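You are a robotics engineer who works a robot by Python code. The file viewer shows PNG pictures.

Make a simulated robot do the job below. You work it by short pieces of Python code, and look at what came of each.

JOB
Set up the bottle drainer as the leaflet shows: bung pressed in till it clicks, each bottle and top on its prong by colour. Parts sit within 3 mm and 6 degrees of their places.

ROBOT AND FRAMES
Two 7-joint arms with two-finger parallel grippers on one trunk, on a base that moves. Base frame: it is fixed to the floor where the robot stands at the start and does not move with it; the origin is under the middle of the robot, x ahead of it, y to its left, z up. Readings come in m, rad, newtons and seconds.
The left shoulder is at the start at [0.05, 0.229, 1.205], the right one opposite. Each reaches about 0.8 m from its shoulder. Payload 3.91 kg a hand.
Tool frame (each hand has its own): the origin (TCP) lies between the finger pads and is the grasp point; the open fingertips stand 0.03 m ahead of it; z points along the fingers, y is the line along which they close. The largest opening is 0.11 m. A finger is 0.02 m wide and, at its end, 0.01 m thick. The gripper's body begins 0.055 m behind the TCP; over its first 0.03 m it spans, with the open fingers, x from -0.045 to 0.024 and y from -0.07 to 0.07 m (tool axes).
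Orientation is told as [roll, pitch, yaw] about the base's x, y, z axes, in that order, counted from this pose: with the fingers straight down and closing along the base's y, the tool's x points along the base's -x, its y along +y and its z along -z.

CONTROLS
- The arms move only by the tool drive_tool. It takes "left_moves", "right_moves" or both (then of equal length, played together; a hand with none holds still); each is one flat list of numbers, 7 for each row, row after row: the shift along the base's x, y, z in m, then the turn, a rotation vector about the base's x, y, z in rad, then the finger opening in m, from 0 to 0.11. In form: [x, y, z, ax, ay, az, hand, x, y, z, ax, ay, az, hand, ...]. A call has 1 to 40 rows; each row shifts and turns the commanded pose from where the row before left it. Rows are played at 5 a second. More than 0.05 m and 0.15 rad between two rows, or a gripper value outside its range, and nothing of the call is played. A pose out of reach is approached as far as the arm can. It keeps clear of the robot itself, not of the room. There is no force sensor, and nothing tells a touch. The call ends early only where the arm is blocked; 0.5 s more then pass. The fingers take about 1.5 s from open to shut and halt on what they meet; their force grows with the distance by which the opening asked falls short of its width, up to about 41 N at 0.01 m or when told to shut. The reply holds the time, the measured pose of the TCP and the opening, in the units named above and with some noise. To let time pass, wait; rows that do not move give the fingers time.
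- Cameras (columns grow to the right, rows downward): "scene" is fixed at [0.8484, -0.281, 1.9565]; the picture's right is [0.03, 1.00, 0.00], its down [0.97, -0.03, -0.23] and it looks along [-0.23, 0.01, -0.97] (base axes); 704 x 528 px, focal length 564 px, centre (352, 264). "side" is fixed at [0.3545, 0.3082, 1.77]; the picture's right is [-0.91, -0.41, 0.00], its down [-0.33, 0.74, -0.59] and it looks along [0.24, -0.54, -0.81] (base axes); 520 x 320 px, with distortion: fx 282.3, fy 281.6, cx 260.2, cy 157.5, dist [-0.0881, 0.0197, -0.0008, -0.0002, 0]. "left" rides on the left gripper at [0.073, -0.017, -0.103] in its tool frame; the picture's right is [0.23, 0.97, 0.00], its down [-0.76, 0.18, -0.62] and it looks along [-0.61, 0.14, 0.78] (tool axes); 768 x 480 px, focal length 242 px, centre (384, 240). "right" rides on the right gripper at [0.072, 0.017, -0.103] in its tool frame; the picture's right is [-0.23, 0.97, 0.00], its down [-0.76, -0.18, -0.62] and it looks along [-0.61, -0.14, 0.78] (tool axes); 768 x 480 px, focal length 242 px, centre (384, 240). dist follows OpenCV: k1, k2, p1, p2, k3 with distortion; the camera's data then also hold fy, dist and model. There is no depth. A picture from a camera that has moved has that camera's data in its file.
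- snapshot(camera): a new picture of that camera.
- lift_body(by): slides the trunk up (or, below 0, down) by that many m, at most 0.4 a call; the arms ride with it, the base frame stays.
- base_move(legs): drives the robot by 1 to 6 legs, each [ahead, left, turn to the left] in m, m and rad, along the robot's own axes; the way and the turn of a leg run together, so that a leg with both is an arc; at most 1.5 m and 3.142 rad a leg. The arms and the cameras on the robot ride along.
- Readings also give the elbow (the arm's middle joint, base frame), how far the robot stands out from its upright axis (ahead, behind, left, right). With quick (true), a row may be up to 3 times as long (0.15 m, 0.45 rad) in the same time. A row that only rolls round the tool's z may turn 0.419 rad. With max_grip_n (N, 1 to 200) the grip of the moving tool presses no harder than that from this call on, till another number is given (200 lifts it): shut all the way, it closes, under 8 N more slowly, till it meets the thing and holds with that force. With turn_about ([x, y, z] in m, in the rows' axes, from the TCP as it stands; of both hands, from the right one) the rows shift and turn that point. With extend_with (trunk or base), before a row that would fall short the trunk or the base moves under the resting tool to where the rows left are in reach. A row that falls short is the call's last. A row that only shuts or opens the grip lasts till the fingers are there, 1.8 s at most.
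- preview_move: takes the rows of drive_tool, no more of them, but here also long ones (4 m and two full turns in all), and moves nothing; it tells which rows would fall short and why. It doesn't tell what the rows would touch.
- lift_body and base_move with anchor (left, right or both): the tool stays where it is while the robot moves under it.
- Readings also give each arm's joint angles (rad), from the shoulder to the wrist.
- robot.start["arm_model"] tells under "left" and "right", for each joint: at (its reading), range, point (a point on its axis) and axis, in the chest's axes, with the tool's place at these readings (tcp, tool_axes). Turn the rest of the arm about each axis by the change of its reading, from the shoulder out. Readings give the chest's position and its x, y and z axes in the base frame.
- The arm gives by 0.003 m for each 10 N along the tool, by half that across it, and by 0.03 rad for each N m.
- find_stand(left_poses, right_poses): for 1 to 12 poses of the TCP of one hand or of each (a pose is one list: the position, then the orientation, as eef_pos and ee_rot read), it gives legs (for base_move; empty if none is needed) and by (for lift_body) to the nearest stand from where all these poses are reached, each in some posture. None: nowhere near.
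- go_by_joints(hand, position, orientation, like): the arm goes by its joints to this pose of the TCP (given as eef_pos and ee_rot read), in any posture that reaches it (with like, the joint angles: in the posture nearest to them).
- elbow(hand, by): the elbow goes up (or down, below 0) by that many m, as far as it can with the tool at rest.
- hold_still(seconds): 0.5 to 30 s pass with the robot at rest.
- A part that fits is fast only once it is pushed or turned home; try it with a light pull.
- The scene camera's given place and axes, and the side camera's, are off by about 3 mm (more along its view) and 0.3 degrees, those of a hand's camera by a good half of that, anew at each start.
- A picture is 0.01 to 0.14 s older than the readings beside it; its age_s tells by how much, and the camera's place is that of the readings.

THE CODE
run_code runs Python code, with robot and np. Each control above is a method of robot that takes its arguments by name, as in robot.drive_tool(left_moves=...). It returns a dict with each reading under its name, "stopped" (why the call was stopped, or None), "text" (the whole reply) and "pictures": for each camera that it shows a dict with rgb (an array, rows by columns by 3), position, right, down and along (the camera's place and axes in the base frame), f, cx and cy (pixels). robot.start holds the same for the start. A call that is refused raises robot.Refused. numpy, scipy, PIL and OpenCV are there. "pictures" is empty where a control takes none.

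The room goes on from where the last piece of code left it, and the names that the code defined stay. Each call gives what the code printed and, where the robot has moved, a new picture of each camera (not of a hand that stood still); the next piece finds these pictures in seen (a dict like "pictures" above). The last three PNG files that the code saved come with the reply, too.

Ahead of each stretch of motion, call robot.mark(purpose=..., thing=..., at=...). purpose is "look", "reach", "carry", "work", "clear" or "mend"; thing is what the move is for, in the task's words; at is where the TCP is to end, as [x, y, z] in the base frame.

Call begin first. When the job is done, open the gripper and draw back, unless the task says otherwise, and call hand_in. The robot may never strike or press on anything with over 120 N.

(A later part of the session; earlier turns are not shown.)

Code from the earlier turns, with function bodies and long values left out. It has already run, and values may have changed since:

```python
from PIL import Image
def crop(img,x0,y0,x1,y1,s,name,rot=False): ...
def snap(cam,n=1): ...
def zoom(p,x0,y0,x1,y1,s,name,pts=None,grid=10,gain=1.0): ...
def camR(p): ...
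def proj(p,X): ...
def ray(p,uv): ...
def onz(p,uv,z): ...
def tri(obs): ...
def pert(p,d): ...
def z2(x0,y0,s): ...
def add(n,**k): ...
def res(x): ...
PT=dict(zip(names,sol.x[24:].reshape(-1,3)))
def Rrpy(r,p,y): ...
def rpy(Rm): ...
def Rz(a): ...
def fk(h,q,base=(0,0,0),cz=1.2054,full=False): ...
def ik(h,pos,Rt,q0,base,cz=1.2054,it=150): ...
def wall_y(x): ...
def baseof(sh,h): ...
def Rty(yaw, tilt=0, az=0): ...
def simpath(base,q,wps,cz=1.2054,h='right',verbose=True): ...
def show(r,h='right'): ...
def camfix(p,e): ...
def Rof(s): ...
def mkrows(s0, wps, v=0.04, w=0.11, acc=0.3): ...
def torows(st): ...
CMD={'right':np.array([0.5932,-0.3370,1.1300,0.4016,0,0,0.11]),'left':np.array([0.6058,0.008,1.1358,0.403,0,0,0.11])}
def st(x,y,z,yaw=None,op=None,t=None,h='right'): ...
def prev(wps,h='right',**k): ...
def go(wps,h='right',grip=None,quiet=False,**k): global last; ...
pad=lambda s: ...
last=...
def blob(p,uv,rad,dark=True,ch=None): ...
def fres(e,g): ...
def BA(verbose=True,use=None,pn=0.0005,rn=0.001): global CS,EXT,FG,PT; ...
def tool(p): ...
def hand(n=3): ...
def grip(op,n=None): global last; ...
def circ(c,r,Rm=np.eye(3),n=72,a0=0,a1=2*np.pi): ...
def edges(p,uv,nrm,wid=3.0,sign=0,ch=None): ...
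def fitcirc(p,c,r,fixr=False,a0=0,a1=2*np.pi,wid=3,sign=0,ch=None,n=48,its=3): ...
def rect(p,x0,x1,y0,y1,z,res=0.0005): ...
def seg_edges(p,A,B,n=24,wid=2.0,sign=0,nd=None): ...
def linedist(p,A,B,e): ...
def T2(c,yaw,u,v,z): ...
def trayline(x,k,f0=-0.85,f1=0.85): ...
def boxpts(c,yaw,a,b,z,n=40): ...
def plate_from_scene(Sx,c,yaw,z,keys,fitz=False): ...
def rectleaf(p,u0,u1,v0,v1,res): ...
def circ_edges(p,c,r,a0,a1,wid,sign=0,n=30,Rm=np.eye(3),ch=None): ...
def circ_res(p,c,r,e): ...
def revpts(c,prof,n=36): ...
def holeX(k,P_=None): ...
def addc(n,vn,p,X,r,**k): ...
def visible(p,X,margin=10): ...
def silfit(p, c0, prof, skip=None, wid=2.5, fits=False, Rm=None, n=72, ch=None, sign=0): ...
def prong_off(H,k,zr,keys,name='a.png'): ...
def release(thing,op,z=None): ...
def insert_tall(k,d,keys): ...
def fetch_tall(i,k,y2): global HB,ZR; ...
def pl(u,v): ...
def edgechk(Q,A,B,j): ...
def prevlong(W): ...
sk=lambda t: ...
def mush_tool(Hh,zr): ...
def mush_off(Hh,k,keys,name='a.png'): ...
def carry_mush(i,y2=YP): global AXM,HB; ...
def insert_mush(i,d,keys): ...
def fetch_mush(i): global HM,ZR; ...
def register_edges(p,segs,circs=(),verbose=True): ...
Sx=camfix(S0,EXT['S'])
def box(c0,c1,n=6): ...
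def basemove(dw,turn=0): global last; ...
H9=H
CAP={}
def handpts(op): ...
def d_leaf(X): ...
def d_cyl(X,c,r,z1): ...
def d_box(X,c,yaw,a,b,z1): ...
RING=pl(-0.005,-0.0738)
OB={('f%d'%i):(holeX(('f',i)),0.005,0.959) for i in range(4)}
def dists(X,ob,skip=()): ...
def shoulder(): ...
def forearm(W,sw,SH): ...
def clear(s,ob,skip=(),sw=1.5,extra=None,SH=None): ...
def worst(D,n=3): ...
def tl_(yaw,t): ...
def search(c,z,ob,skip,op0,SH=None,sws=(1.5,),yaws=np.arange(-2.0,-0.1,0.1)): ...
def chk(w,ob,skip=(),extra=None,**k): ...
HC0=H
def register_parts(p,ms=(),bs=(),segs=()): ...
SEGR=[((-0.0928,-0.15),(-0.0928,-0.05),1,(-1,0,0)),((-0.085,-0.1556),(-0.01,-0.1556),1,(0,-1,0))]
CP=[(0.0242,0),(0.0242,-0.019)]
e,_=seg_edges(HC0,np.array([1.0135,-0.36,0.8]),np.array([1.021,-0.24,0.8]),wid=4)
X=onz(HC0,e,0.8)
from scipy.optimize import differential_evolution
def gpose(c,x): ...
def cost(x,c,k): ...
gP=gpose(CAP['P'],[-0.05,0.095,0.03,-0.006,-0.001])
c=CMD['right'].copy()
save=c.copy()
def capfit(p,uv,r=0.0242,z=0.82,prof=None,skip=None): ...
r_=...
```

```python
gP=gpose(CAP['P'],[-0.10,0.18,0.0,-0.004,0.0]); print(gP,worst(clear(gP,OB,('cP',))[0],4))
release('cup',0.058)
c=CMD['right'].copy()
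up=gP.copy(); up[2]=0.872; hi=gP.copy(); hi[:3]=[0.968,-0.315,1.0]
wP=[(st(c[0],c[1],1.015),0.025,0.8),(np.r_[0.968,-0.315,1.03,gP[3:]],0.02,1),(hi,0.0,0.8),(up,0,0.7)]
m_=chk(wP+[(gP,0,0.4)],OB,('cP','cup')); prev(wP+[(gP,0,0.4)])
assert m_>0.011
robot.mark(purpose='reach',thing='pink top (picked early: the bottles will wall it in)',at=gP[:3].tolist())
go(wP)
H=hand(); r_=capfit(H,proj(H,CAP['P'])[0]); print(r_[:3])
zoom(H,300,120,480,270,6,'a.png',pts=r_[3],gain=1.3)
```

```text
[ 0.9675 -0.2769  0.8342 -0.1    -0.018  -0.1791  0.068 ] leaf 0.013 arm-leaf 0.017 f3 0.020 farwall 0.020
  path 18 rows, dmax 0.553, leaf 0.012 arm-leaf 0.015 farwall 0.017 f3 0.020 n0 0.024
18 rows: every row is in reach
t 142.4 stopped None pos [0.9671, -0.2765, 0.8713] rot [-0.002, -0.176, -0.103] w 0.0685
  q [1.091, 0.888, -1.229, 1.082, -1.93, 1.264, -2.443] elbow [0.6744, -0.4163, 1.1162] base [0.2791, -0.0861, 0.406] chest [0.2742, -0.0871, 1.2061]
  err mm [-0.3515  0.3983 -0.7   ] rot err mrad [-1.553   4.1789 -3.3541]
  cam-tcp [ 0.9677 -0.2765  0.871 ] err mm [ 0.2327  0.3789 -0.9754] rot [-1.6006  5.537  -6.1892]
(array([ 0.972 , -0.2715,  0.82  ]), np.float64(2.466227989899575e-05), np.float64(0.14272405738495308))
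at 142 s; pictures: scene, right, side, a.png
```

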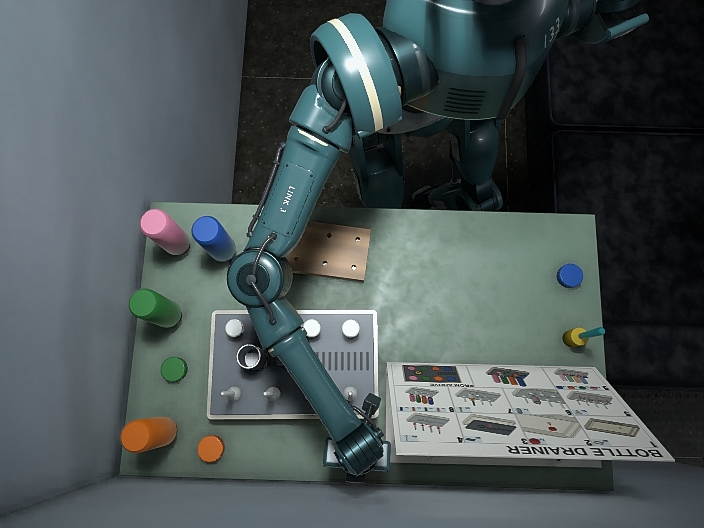

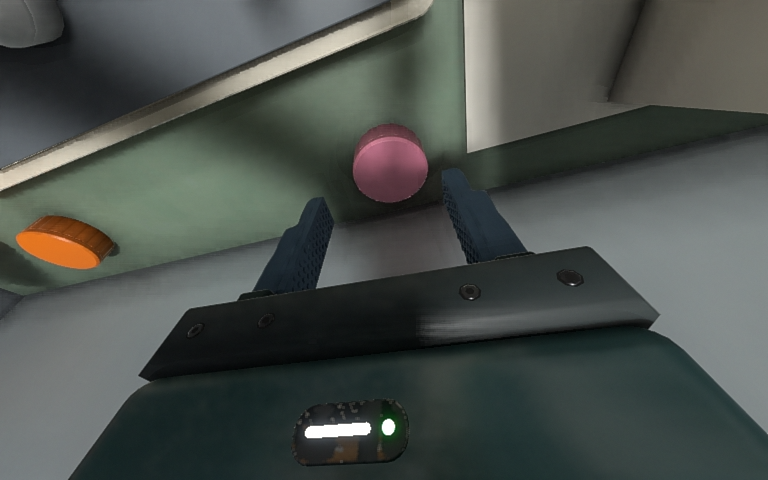

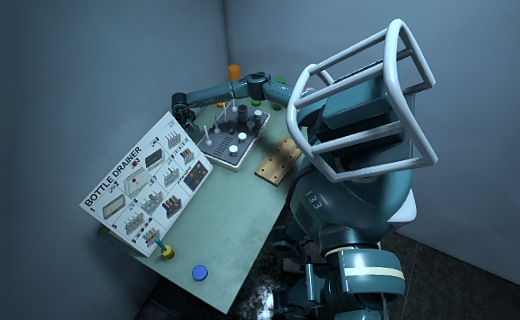

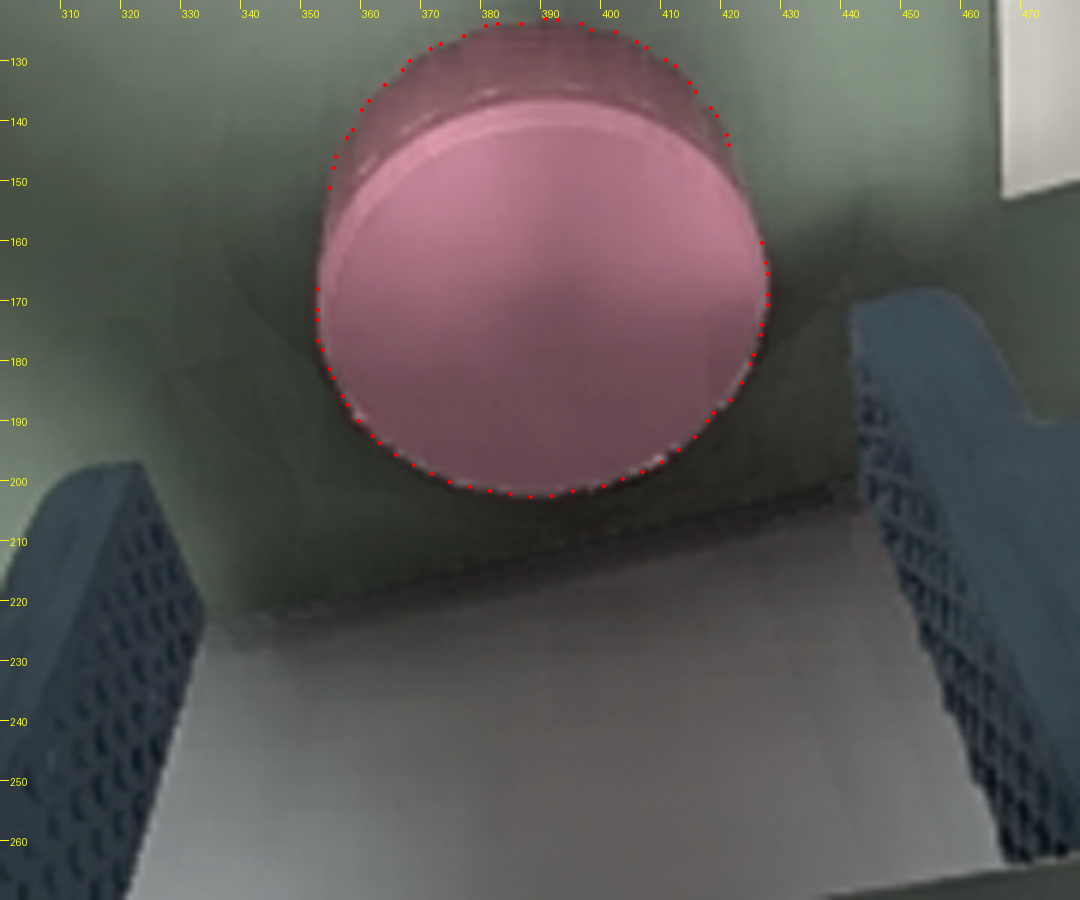

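```python
g=gP.copy(); g[1]+=0.001; g[0]+=0.0003; g[2]+=0.0005
go([(g,0,0.4)]); grip(0.0,20)
assert 0.044<last['right_gripper_width']<0.05
g[6]=0.0; up=g.copy(); up[2]=0.872; hi=g.copy(); hi[:3]=[0.968,-0.315,1.0]
stg=g.copy(); stg[:2]=[0.68,-0.14]; a=stg.copy(); a[2]=0.90; b=g.copy(); b[:3]=[0.80,-0.31,1.025]; h2=hi.copy(); h2[2]=1.025
w=[(up,0.01,0.6),(hi,0,0.8),(h2,0.015,1),(b,0.05,1),(a,0.03,1),(stg,0,0.5)]
sv=CMD['right'][6]; ob={k:v for k,v in OB.items() if k!='cP'}
wt=[(np.r_[x[0][:6],0.048],x[1],x[2]) for x in w]; CMD['right'][6]=0.048; m_=chk(wt,ob,extra=circ([0,0,0.034],0.026,n=12)); CMD['right'][6]=sv; prev(w)
assert m_>0.009
robot.mark(purpose='carry',thing='pink top (out from behind the bottle row)',at=stg[:3].tolist())
go(w); H=hand()
```

```text
t 143.7 stopped None pos [0.9677, -0.2747, 0.8337] rot [-0.002, -0.176, -0.103] w 0.0685
  q [1.042, 0.836, -1.241, 0.997, -1.937, 1.183, -2.468] elbow [0.6726, -0.4021, 1.1018] base [0.2791, -0.0861, 0.406] chest [0.2742, -0.087, 1.2061]
  err mm [-0.0515  1.1983 -0.9769] rot err mrad [-1.553   4.1789 -3.3541]
t 145.0 stopped None pos [0.9676, -0.2749, 0.8339] rot [-0.002, -0.177, -0.102] w 0.0486
  q [1.042, 0.838, -1.241, 1.0, -1.941, 1.182, -2.466] elbow [0.6778, -0.4, 1.0972] base [0.2791, -0.0861, 0.406] chest [0.2742, -0.087, 1.2061]
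  path 21 rows, dmax 0.556, leaf 0.011 arm-leaf 0.014 farwall 0.017 f3 0.020 f2 0.036
21 rows: every row is in reach
t 149.7 stopped None pos [0.6788, -0.1408, 0.8336] rot [0.0, -0.179, -0.103] w 0.0482
  q [0.888, 0.916, -1.471, 2.129, -2.335, 1.45, -1.375] elbow [0.6515, -0.4294, 1.0794] base [0.2791, -0.0861, 0.406] chest [0.2747, -0.087, 1.2036]
  err mm [-1.2    -0.8    -1.0769] rot err mrad [ 0.1013  0.9949 -3.    ]
  cam-tcp [ 0.6811 -0.1393  0.8345] err mm [ 1.1487  0.6906 -0.1531] rot [-0.4652  0.5987 -1.4841]
at 150 s; pictures: scene, right, side
```

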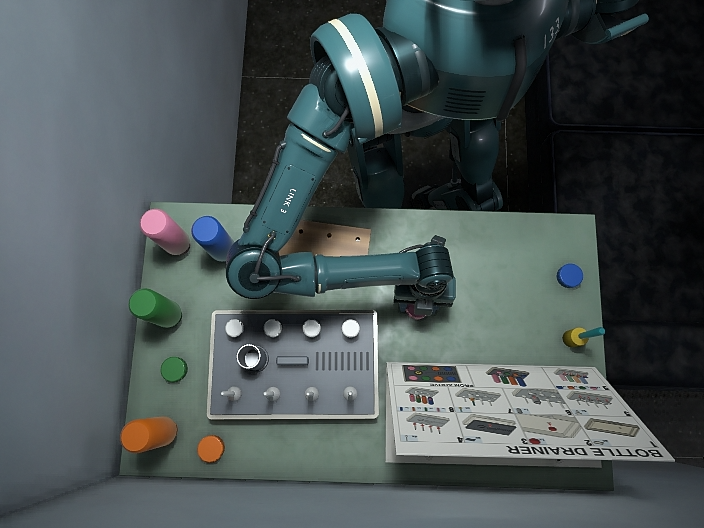

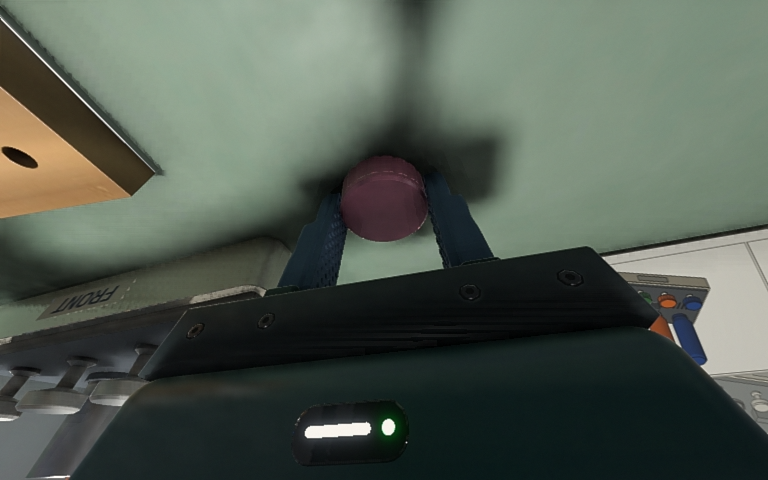

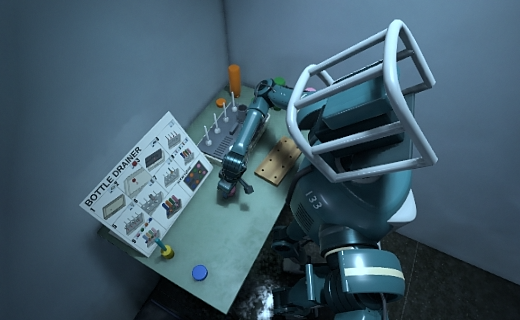

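```python
c=CMD['right'].copy(); CAP['P']=np.array([0.684,-0.140,0.82]); OB['cP']=(CAP['P'],0.025,0.821)
release('pink top',0.066,z=c[2])
B=PT['brushtip'].copy()
w=[(st(c[0],c[1],0.90),0.03,0.8),(st(B[0]-0.005,B[1]-0.03,1.01,-0.2,0.04,t=(0,0)),0.02,1),(st(B[0],B[1],0.99,-0.2,0.035,t=(0,0)),0.01,0.8),(st(B[0],B[1],0.936,-0.2,0.035,t=(0,0)),0,0.6)]
OB['brush']=(B,0.006,0.951); chk(w,OB,('cP',)); prev(w)
robot.mark(purpose='reach',thing='brush',at=[B[0],B[1],0.936])
go(w); HBr=H=hand()
BR=[(0.0173,0),(0.0173,-0.049)]
r_=silfit(H,[B[0],B[1],0.85],BR,skip=lambda t:50<t<130,fits=True,wid=4); print(r_[:3],H['tR'].T@(r_[0]-H['tp']))
zoom(H,320,100,450,270,6,'a.png',pts=np.r_[r_[3],proj(H,[B])],gain=1.3)
```

```text
path 15 rows, dmax 0.571, brush 0.011 tray 0.036 rack 0.074 n3 0.077 leaf 0.083
15 rows: every row is in reach
t 155.1 stopped None pos [0.7572, 0.17, 0.9355] rot [-0.005, 0.0, -0.198] w 0.035
  q [1.304, -0.099, -1.34, 0.855, -1.939, 1.587, -1.62] elbow [0.6634, -0.115, 1.1327] base [0.2791, -0.0861, 0.406] chest [0.2748, -0.0871, 1.2036]
  err mm [ 0.2064  1.2785 -0.5   ] rot err mrad [-4.9013  0.9884  2.    ]
  cam-tcp [0.7571 0.1687 0.9369] err mm [ 0.1041 -0.048   0.9203] rot [-2.6529  0.927   0.2027]
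(array([0.7589, 0.169 , 0.85  ]), np.float64(3.7308618332450484e-05), np.float64(0.11708721873874595)) [-0.0017  0.0009  0.0869]
at 155 s; pictures: scene, right, side, a.png
```

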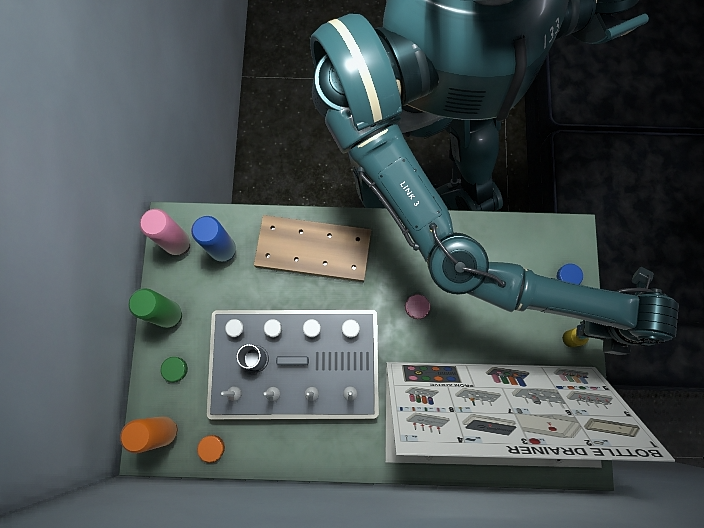

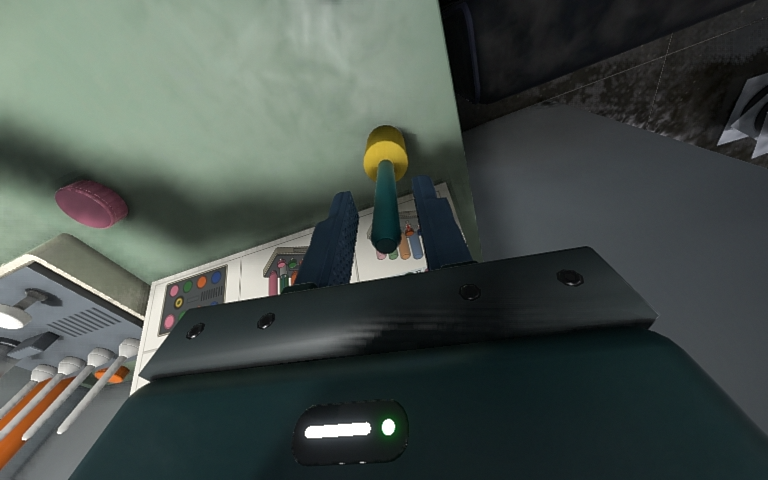

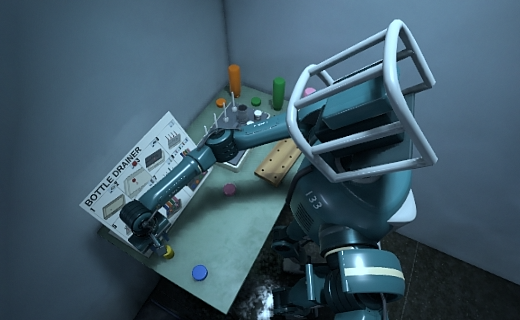

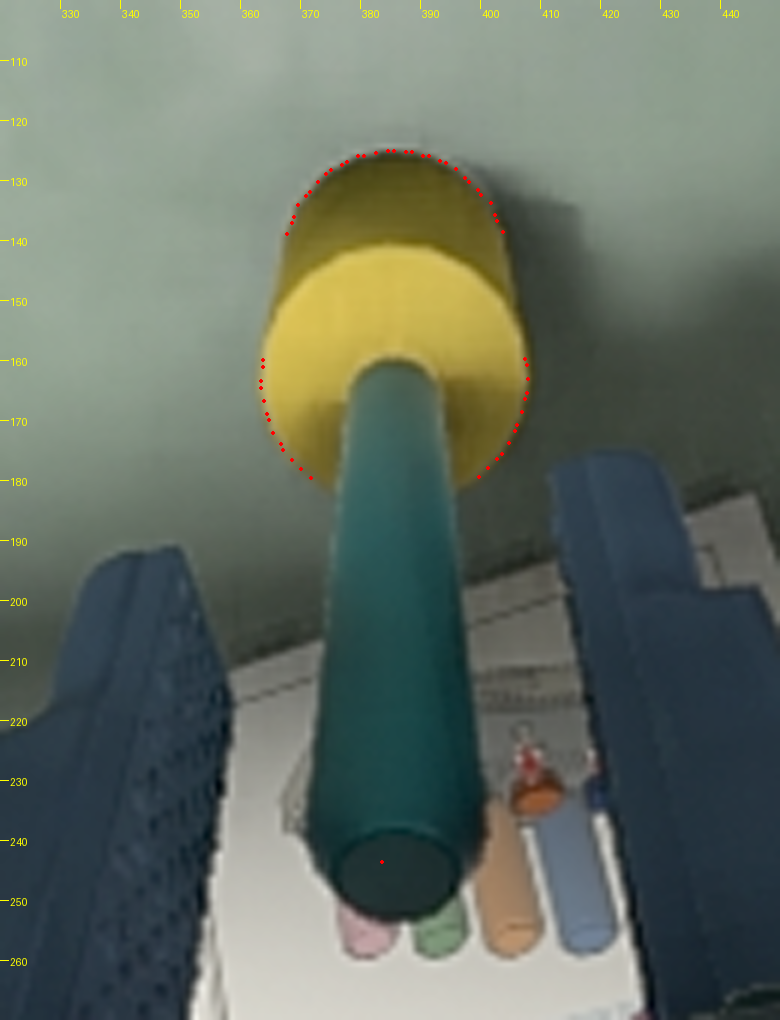

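```python
grip(0.0,20); HB=hand()
ZB=0.9362-0.85
r_=silfit(HB,HB['tp']+HB['tR']@[0,0,ZB],BR,skip=lambda t:50<t<130,wid=4); tlb=HB['tR'].T@(r_[0]-HB['tp']); print(r_[1:3],tlb)
S11=camfix(snap('scene',6),EXT['S']); cs=fitcirc(S11,RING+[0,0,0.075],0.0205,wid=2.5); print('cup in scene',cs[:3],(cs[0]-RING)*1000)
YB=-0.6; g=RING-Rrpy(0,0,YB)@[tlb[0],tlb[1],0]+[-0.0003,0.0002,0]; c=CMD['right'].copy()
w=[(st(c[0],c[1],0.985),0.03,0.7),(st(0.755,-0.1,1.085,-0.35),0.1,1),(st(g[0],g[1],1.095,YB),0.012,1),(st(g[0],g[1],1.068,YB),0,0.5)]
ob={k:v for k,v in OB.items() if k!='brush'}; chk([(np.r_[x[0][:6],0.012],x[1],x[2]) for x in w],ob,extra=np.r_[circ([0,0,0.136],0.0175,n=12),circ([0,0,0.1],0.0175,n=12)]); prev(w)
robot.mark(purpose='carry',thing='brush',at=[g[0],g[1],0.988])
go(w); H=hand()
zoom(H,320,90,450,220,8,'a.png',pts=proj(H,circ(RING+[0,0,0.075],0.0193)),gain=1.4)
```

```text
t 156.6 stopped None pos [0.7573, 0.1699, 0.9352] rot [-0.005, -0.001, -0.198] w 0.0138
  q [1.304, -0.098, -1.34, 0.855, -1.939, 1.587, -1.62] elbow [0.6634, -0.1159, 1.1275] base [0.2791, -0.0861, 0.406] chest [0.2748, -0.087, 1.2036]
  cam-tcp [0.7572 0.1686 0.9366] err mm [ 0.2251 -0.1448  0.6329] rot [-2.529   0.681   0.0588]
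(np.float64(-9.004425517642637e-09), np.float64(0.12087044062575103)) [-0.0015  0.0005  0.0862]
cup in scene (array([ 0.7827, -0.4654,  0.9243]), np.float64(0.02034816285231645), np.float64(0.3395845872156012)) [ 0.957   0.5794 75.    ]
  path 21 rows, dmax 0.571, cup 0.007 leaf 0.036 f1 0.049 n1 0.054 n0 0.055
21 rows: every row is in reach
t 161.2 stopped None pos [0.7787, -0.4652, 1.0678] rot [0.003, -0.003, -0.598] w 0.0138
  q [1.337, 1.744, -1.197, 1.773, -1.501, 1.698, -2.1] elbow [0.5008, -0.5751, 1.217] base [0.2791, -0.0861, 0.406] chest [0.275, -0.0864, 1.2022]
  err mm [-1.2442  0.1558 -0.2   ] rot err mrad [ 0.7862 -4.1691  2.0045]
  cam-tcp [ 0.7788 -0.4655  1.0677] err mm [-1.0963 -0.1803 -0.2754] rot [ 1.8296 -2.4885  1.1886]
at 161 s; pictures: scene, right, side, a.png
```

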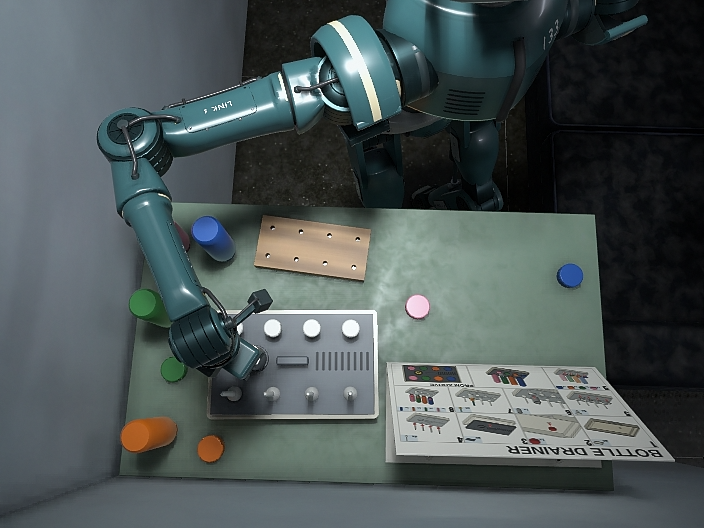

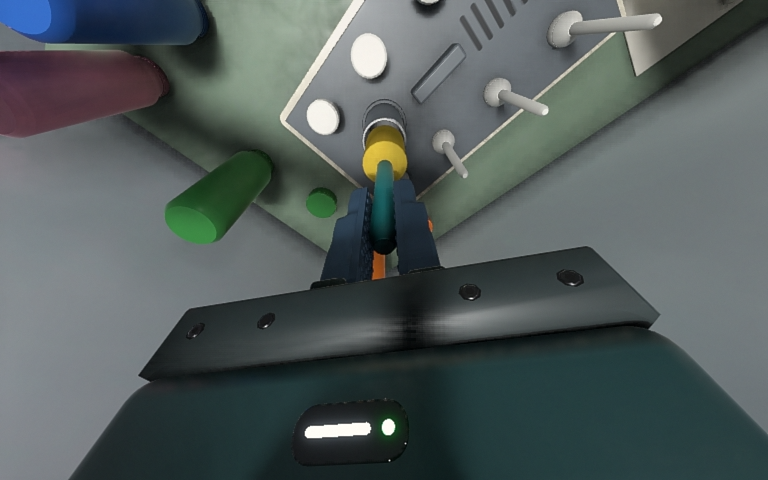

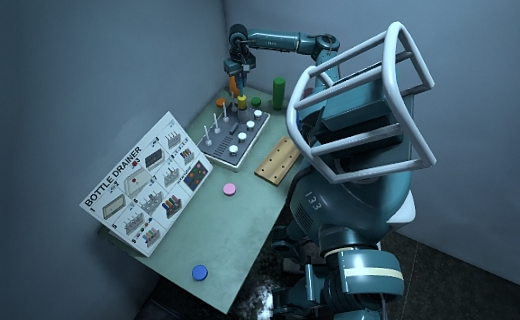

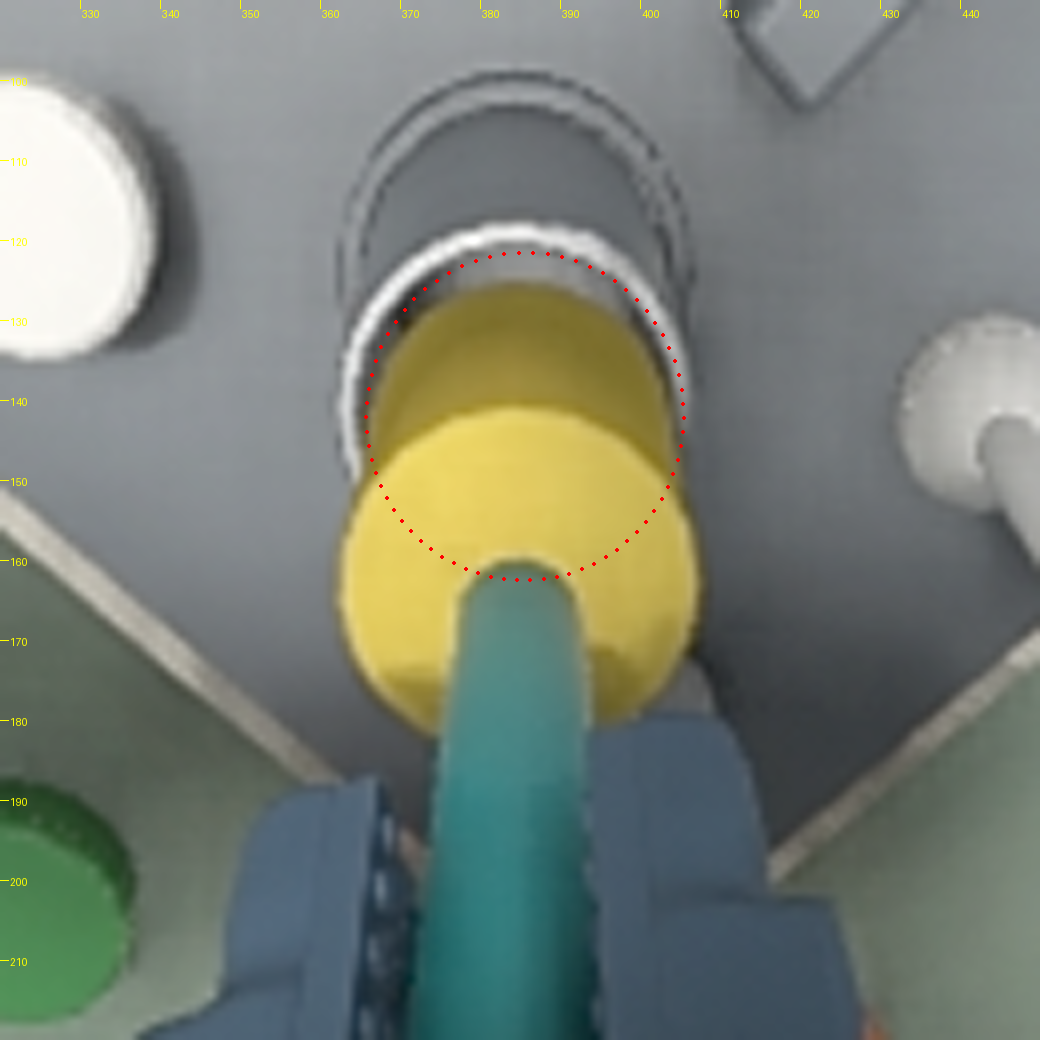

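```python
HBC=H
az=np.pi+YB-0.23
cr=fitcirc(H,RING+[0,0,0.075],0.0215,a0=az-1.5,a1=az+1.5,wid=2,sign=-1); print('rim',cr[:3])
r_=silfit(H,H['tp']+H['tR']@[tlb[0],tlb[1],ZB],BR,skip=lambda t:50<t<130,wid=2); bb=r_[0]+H['tR']@[0,0,0.025]; print(r_[:3])
d=(cr[0]-bb)[:2]; print('offset mm',d*1000); assert np.linalg.norm(d)<0.003
c=CMD['right'].copy()
go([(st(c[0]+d[0],c[1]+d[1],1.063),0.002,0.1),(st(c[0]+d[0],c[1]+d[1],1.0),0.002,0.3),(st(c[0]+d[0],c[1]+d[1],0.9865),0,0.12)])
H=hand(); Q=register_parts(H,(0,1),[(2,lambda t:10<t<70)],SEGR)
zoom(Q,320,100,450,230,8,'a.png',gain=1.4)
```

```text
rim (array([ 0.7801, -0.4659,  0.9243]), np.float64(0.02119356928148264), np.float64(0.06708267114477473))
(array([ 0.7804, -0.4658,  0.9815]), np.float64(2.8058122947994316e-07), np.float64(0.14029072983075253))
offset mm [-0.3487 -0.0747]
t 163.5 stopped None pos [0.7789, -0.4659, 0.9882] rot [0.003, -0.002, -0.598] w 0.0138
  q [1.213, 1.752, -1.347, 1.791, -1.536, 1.428, -2.096] elbow [0.5011, -0.5734, 1.2206] base [0.2791, -0.0861, 0.406] chest [0.2746, -0.0861, 1.2023]
  err mm [-0.6955 -0.4695  1.7   ] rot err mrad [ 1.3501 -3.3432  2.003 ]
  cam-tcp [ 0.7778 -0.4646  0.9876] err mm [-1.8255  0.8145  1.1289] rot [ 1.2623 -1.959   0.7654]
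  reg parts 3 [ 0.87 -0.36 -0.48 -0.98  0.22  0.19] res [-0.04  0.99  0.86 -0.26 -0.6  -0.23] med 0.16 tcp [ 0.7786 -0.4651  0.9872]
at 163 s; pictures: scene, right, side, a.png
```

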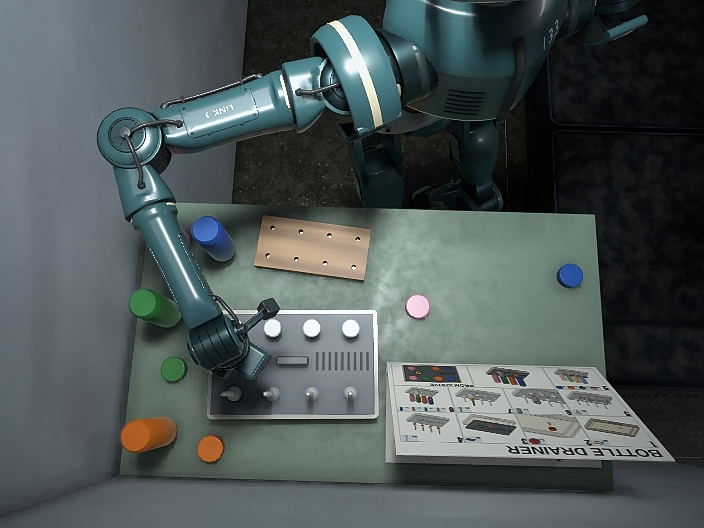

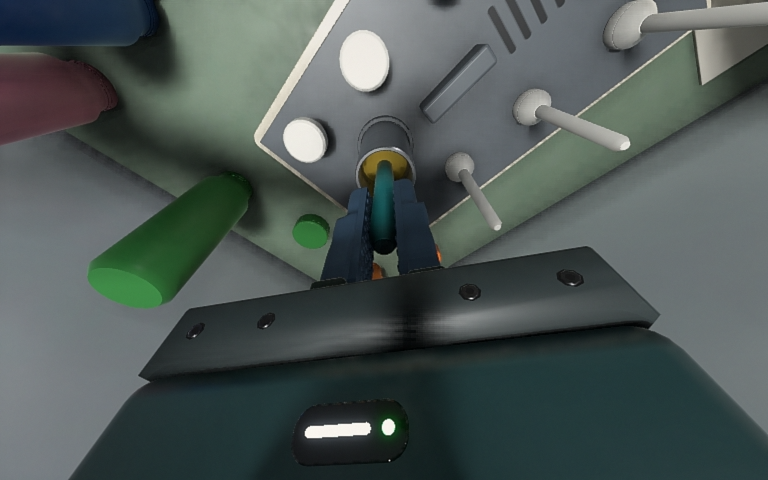

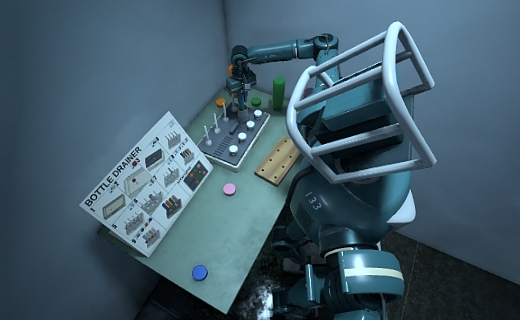

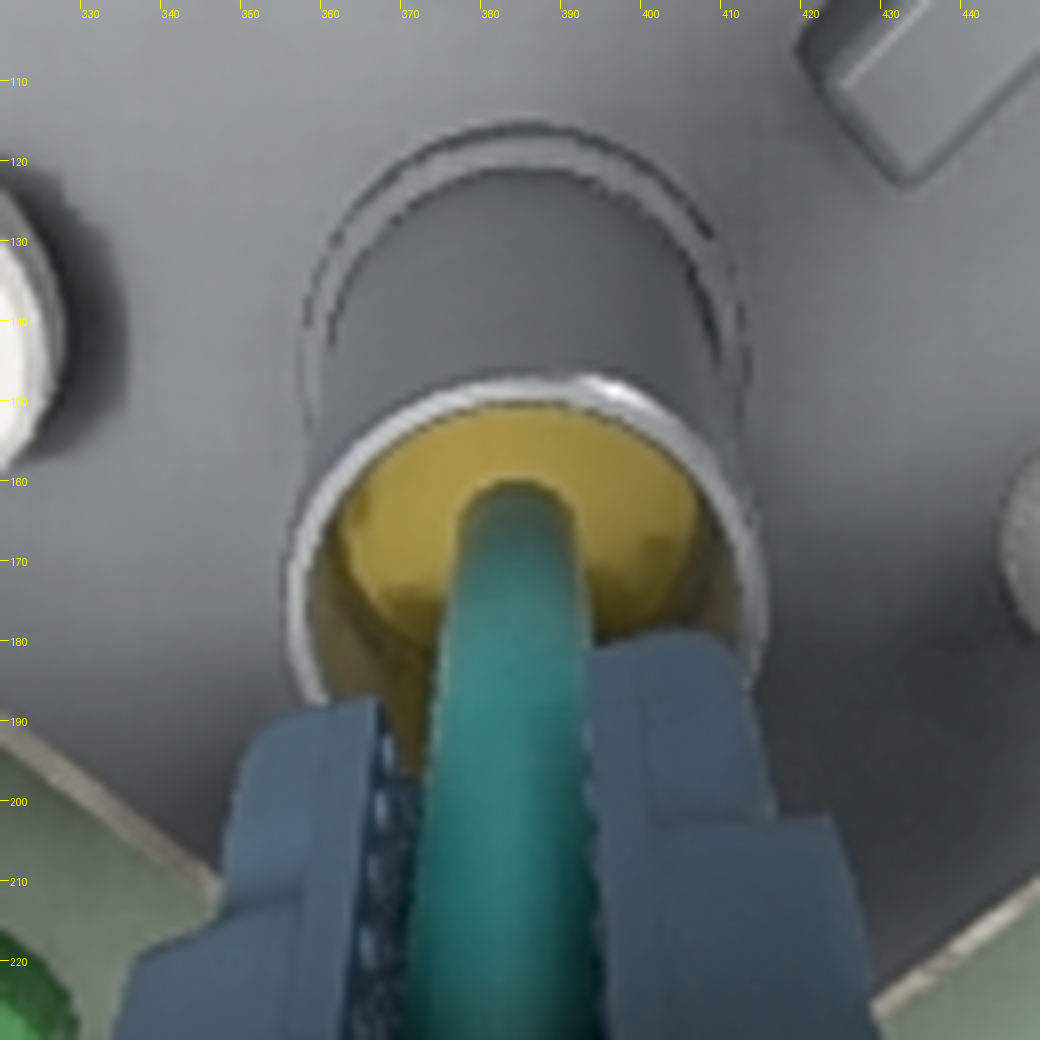

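```python
cr=fitcirc(Q,RING+[0,0,0.075],0.0215,a0=az-1.6,a1=az+1.6,wid=2,sign=-1); print('rim',(cr[0]-RING)*1000,cr[1:3])
rg=fitcirc(Q,RING,0.0259,a0=az-1.2,a1=az+1.2,wid=2,sign=1); print('ring',(rg[0]-RING)*1000,rg[1:3])
print('brush',(Q['tp']+Q['tR']@[tlb[0],tlb[1],0.11]-RING)*1000)
OB['brush']=(RING,0.007,1.003)
gO=gpose(CAP['O'],[-0.71,0.277,0,0.0,0.001]); print(gO,worst(clear(gO,OB,('cO',))[0],5))
c=CMD['right'].copy(); save=c.copy(); CMD['right'][6]=0.035
up=gO.copy(); up[2]=0.872
for hx,hy in [(0.94,-0.55),(0.945,-0.555),(0.93,-0.545)]:
    hi=gO.copy(); hi[:3]=[hx,hy,1.035]
    wO=[(st(c[0],c[1],1.06),0.015,0.8),(hi,0.04,1),(up,0,0.7)]
    chk(wO+[(gO,0,0.4)],OB,('cO',))
CMD['right']=save; prev(wO+[(gO,0,0.4)])
```

```text
rim [-0.7695  0.4082 75.    ] (np.float64(0.02131606671287236), np.float64(0.13852399653970815))
ring [ 0.3322 -0.7225  0.    ] (np.float64(0.026847740306233624), np.float64(0.09662409656106472))
brush [-1.4286  0.5204 27.893 ]
[ 0.9427 -0.5528  0.8335 -0.71   -0.1806 -0.2101  0.06  ] bO 0.018 tray 0.020 farwall 0.021 f1 0.021 f0 0.024
  path 17 rows, dmax 0.580, brush 0.010 bO 0.018 tray 0.020 farwall 0.021 f1 0.021
  path 17 rows, dmax 0.580, brush 0.010 bO 0.018 farwall 0.019 tray 0.020 f1 0.021
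  path 17 rows, dmax 0.580, brush 0.010 bO 0.018 tray 0.020 farwall 0.021 f1 0.021
17 rows: every row is in reach
at 163 s; pictures: scene, side
```

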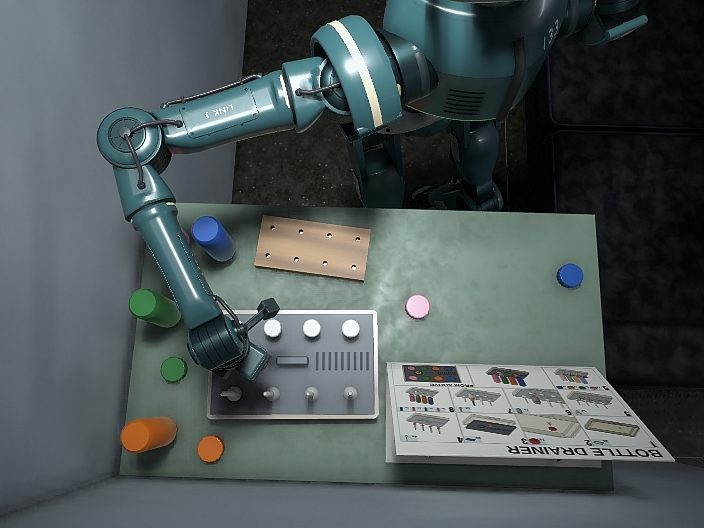

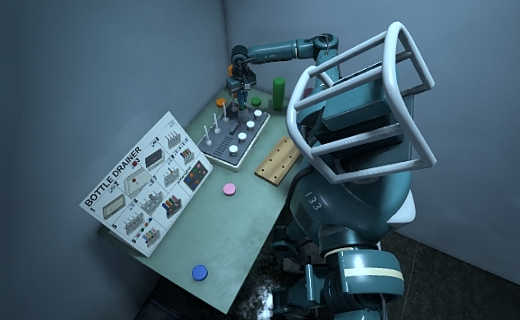

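```python
release('brush',0.035,z=CMD['right'][2]+0.001)
c=CMD['right'].copy(); hi=gO.copy(); hi[:3]=[0.94,-0.55,1.035]; up=gO.copy(); up[2]=0.872; up[6]=hi[6]=0.064
wO=[(st(c[0],c[1],1.06),0.015,0.8),(hi,0.04,1),(up,0,0.7)]
robot.mark(purpose='reach',thing='orange top (picked early: the bottles will wall it in)',at=gO[:3].tolist())
go(wO); H=hand(); r_=capfit(H,proj(H,CAP['O'])[0]); print(r_[:3],(r_[0]-CAP['O'])*1000)
W_=H['tp']-0.19*H['tR'][:,2]; print('forearm-brush',d_cyl(np.linspace(W_,np.array(last['right_elbow']),40),*OB['brush']).min()-0.038)
zoom(H,300,110,480,270,6,'a.png',pts=r_[3],gain=1.3)
```

```text
t 168.6 stopped None pos [0.9428, -0.553, 0.8714] rot [-0.007, -0.278, -0.709] w 0.064
  q [1.03, 1.244, -1.339, 0.885, -1.737, 1.049, -2.33] elbow [0.6204, -0.5008, 1.1492] base [0.2791, -0.0861, 0.406] chest [0.2757, -0.0876, 1.2052]
  err mm [ 0.0773 -0.1921 -0.6   ] rot err mrad [-5.7591  3.627  -0.9177]
  cam-tcp [ 0.9416 -0.5522  0.8711] err mm [-1.1636  0.6012 -0.9172] rot [-4.1564  2.7777  2.0357]
(array([ 0.9471, -0.5555,  0.82  ]), np.float64(4.365265087493037e-05), np.float64(0.2099026903010781)) [-0.452   1.4528  0.    ]
forearm-brush 0.05669488319805314
at 169 s; pictures: scene, right, side, a.png
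```

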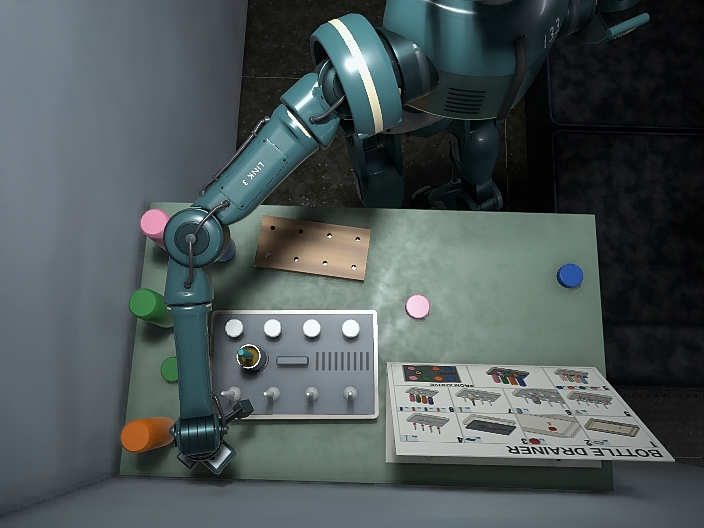

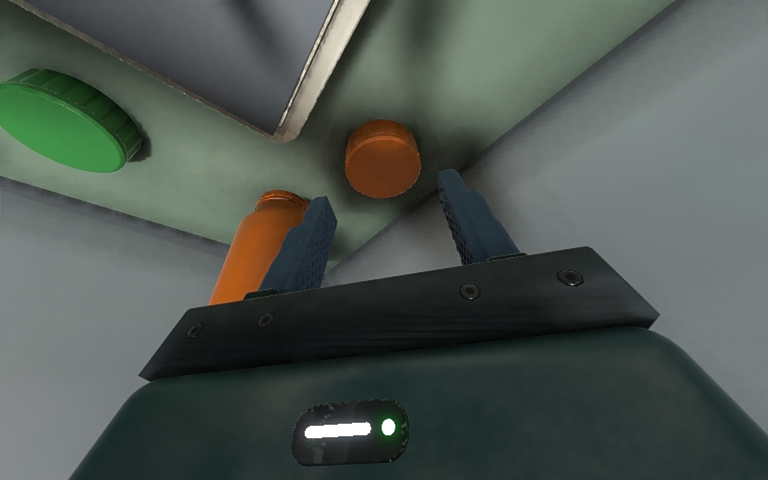

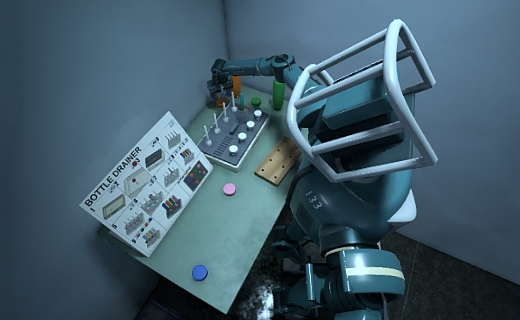

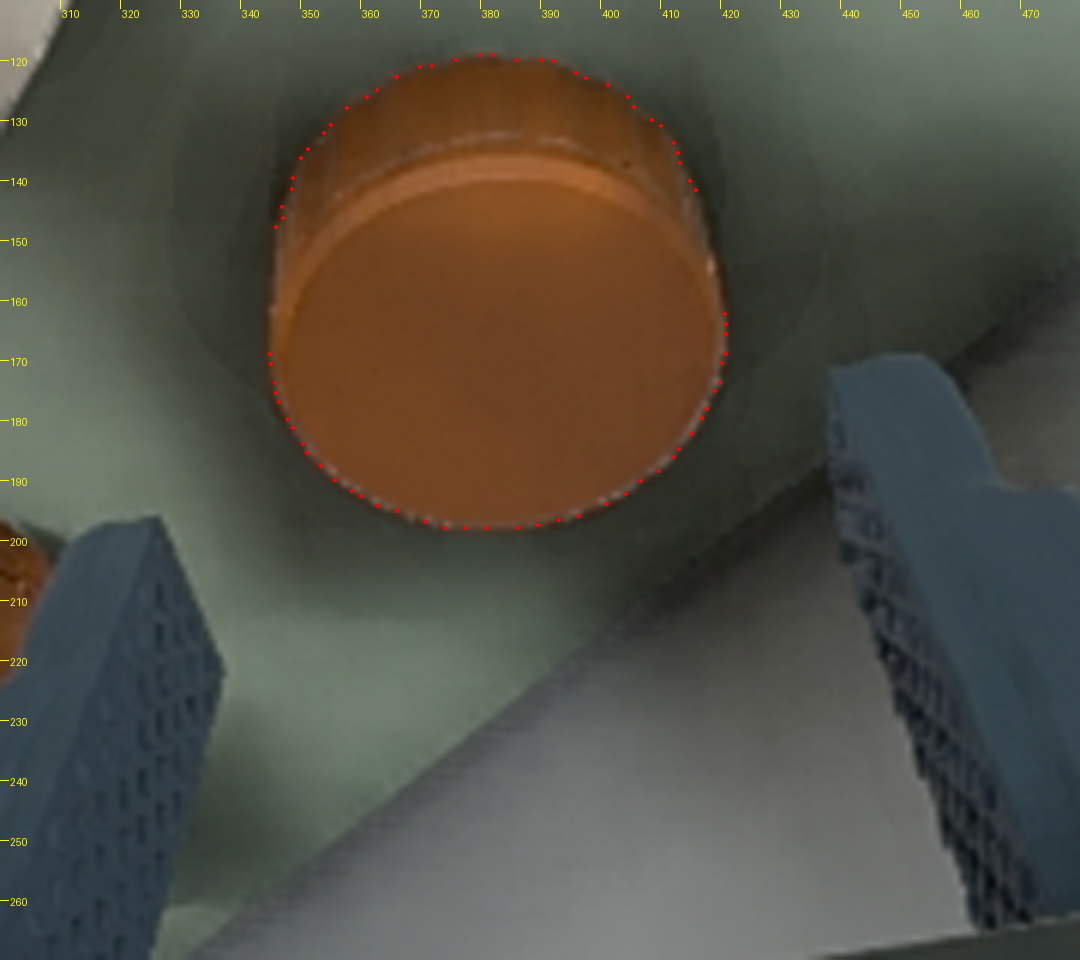

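```python
g=gO.copy(); g[0]+=0.0004; g[1]+=0.0008; g[2]+=0.0008; g[6]=0.062
go([(g,0,0.4)]); grip(0.0,20)
assert 0.044<last['right_gripper_width']<0.05
g[6]=0.0
def ps(x,y,z,yaw,t,op=0.0): return np.r_[x,y,z,yaw,tl_(yaw,t),op]
YS=-0.12; stg=ps(0.636,-0.42,g[2],YS,0.277)
w=[(ps(g[0],g[1],1.0,-0.71,0.277),0.03,0.8),(ps(0.90,-0.54,1.06,-0.66,0.277),0.04,1),(ps(0.74,-0.47,1.06,-0.3,0.277),0.05,1),(ps(0.642,-0.42,0.905,YS,0.277),0.02,0.9),(stg,0,0.5)]
ob={k:v for k,v in OB.items() if k!='cO'}
CMD['right'][6]=0.048; m_=chk([(np.r_[x[0][:6],0.048],x[1],x[2]) for x in w],ob,extra=(circ([0,0,-0.0145],0.0245,n=12)+[0,0,-0.0195])@Rof(g)+[0,0,0]+np.array([0,0,0])); CMD['right'][6]=0.0; prev(w)
print(worst(clear(np.r_[stg[:6],0.064],ob)[0],5))
```

```text
t 169.7 stopped None pos [0.9425, -0.5516, 0.8341] rot [-0.005, -0.277, -0.709] w 0.062
  q [0.965, 1.173, -1.342, 0.784, -1.705, 0.97, -2.36] elbow [0.6255, -0.4881, 1.1288] base [0.2791, -0.0861, 0.406] chest [0.2757, -0.0876, 1.2052]
  err mm [-0.6227  0.4079 -0.1641] rot err mrad [-3.6488  3.1331 -0.3674]
t 170.9 stopped None pos [0.9425, -0.5515, 0.8342] rot [-0.005, -0.277, -0.709] w 0.0484
  q [0.965, 1.173, -1.342, 0.784, -1.705, 0.97, -2.358] elbow [0.6293, -0.4869, 1.1286] base [0.2791, -0.0861, 0.406] chest [0.2757, -0.0876, 1.2052]
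  path 22 rows, dmax 0.579, rack 0.013 bO 0.019 brush 0.019 tray 0.020 farwall 0.020
22 rows: every row is in reach
rack 0.028 tray 0.029 bB 0.044 n1 0.055 arm-bB 0.056
at 171 s; pictures: scene, right, side
```

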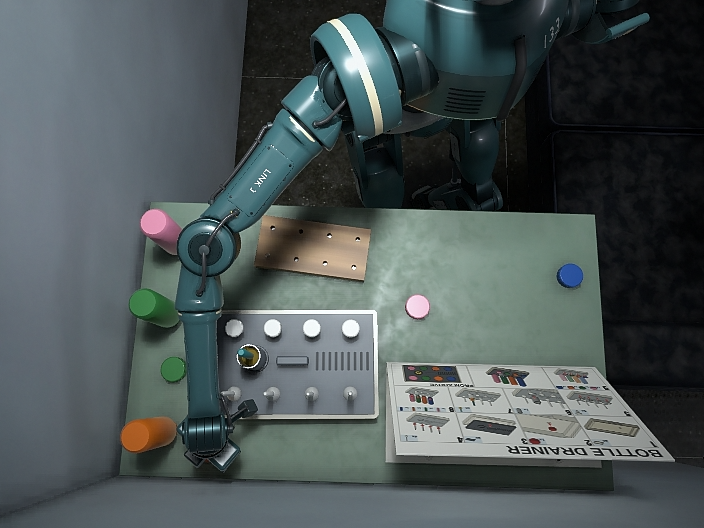

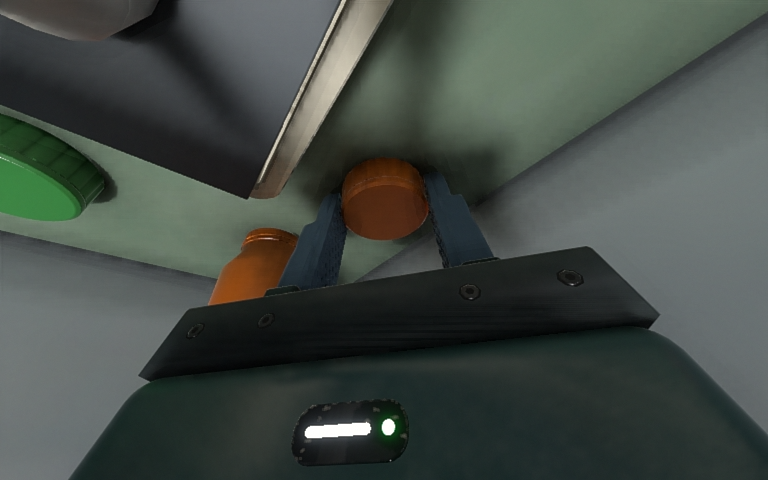

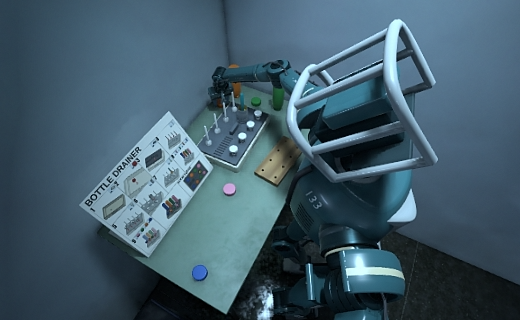

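```python
import inspect
robot.mark(purpose='carry',thing='orange top (out from behind the bottle row)',at=stg[:3].tolist())
go(w)
H=hand()
Image.fromarray(H['rgb']).save('h.png')
```

```text
t 175.7 stopped None pos [0.636, -0.4193, 0.833] rot [0.0, -0.28, -0.12] w 0.0484
  q [1.309, 1.923, -2.206, 2.288, -2.531, 0.775, -1.822] elbow [0.4423, -0.5866, 1.2167] base [0.2791, -0.0861, 0.406] chest [0.2759, -0.0876, 1.2049]
  err mm [ 0.      0.7    -1.2641] rot err mrad [-0.3591 -2.9784 -0.    ]
  cam-tcp [ 0.6365 -0.4197  0.834 ] err mm [ 0.4889  0.292  -0.2595] rot [-0.8287 -2.547   1.2451]
at 176 s; pictures: scene, right, side, h.png
```

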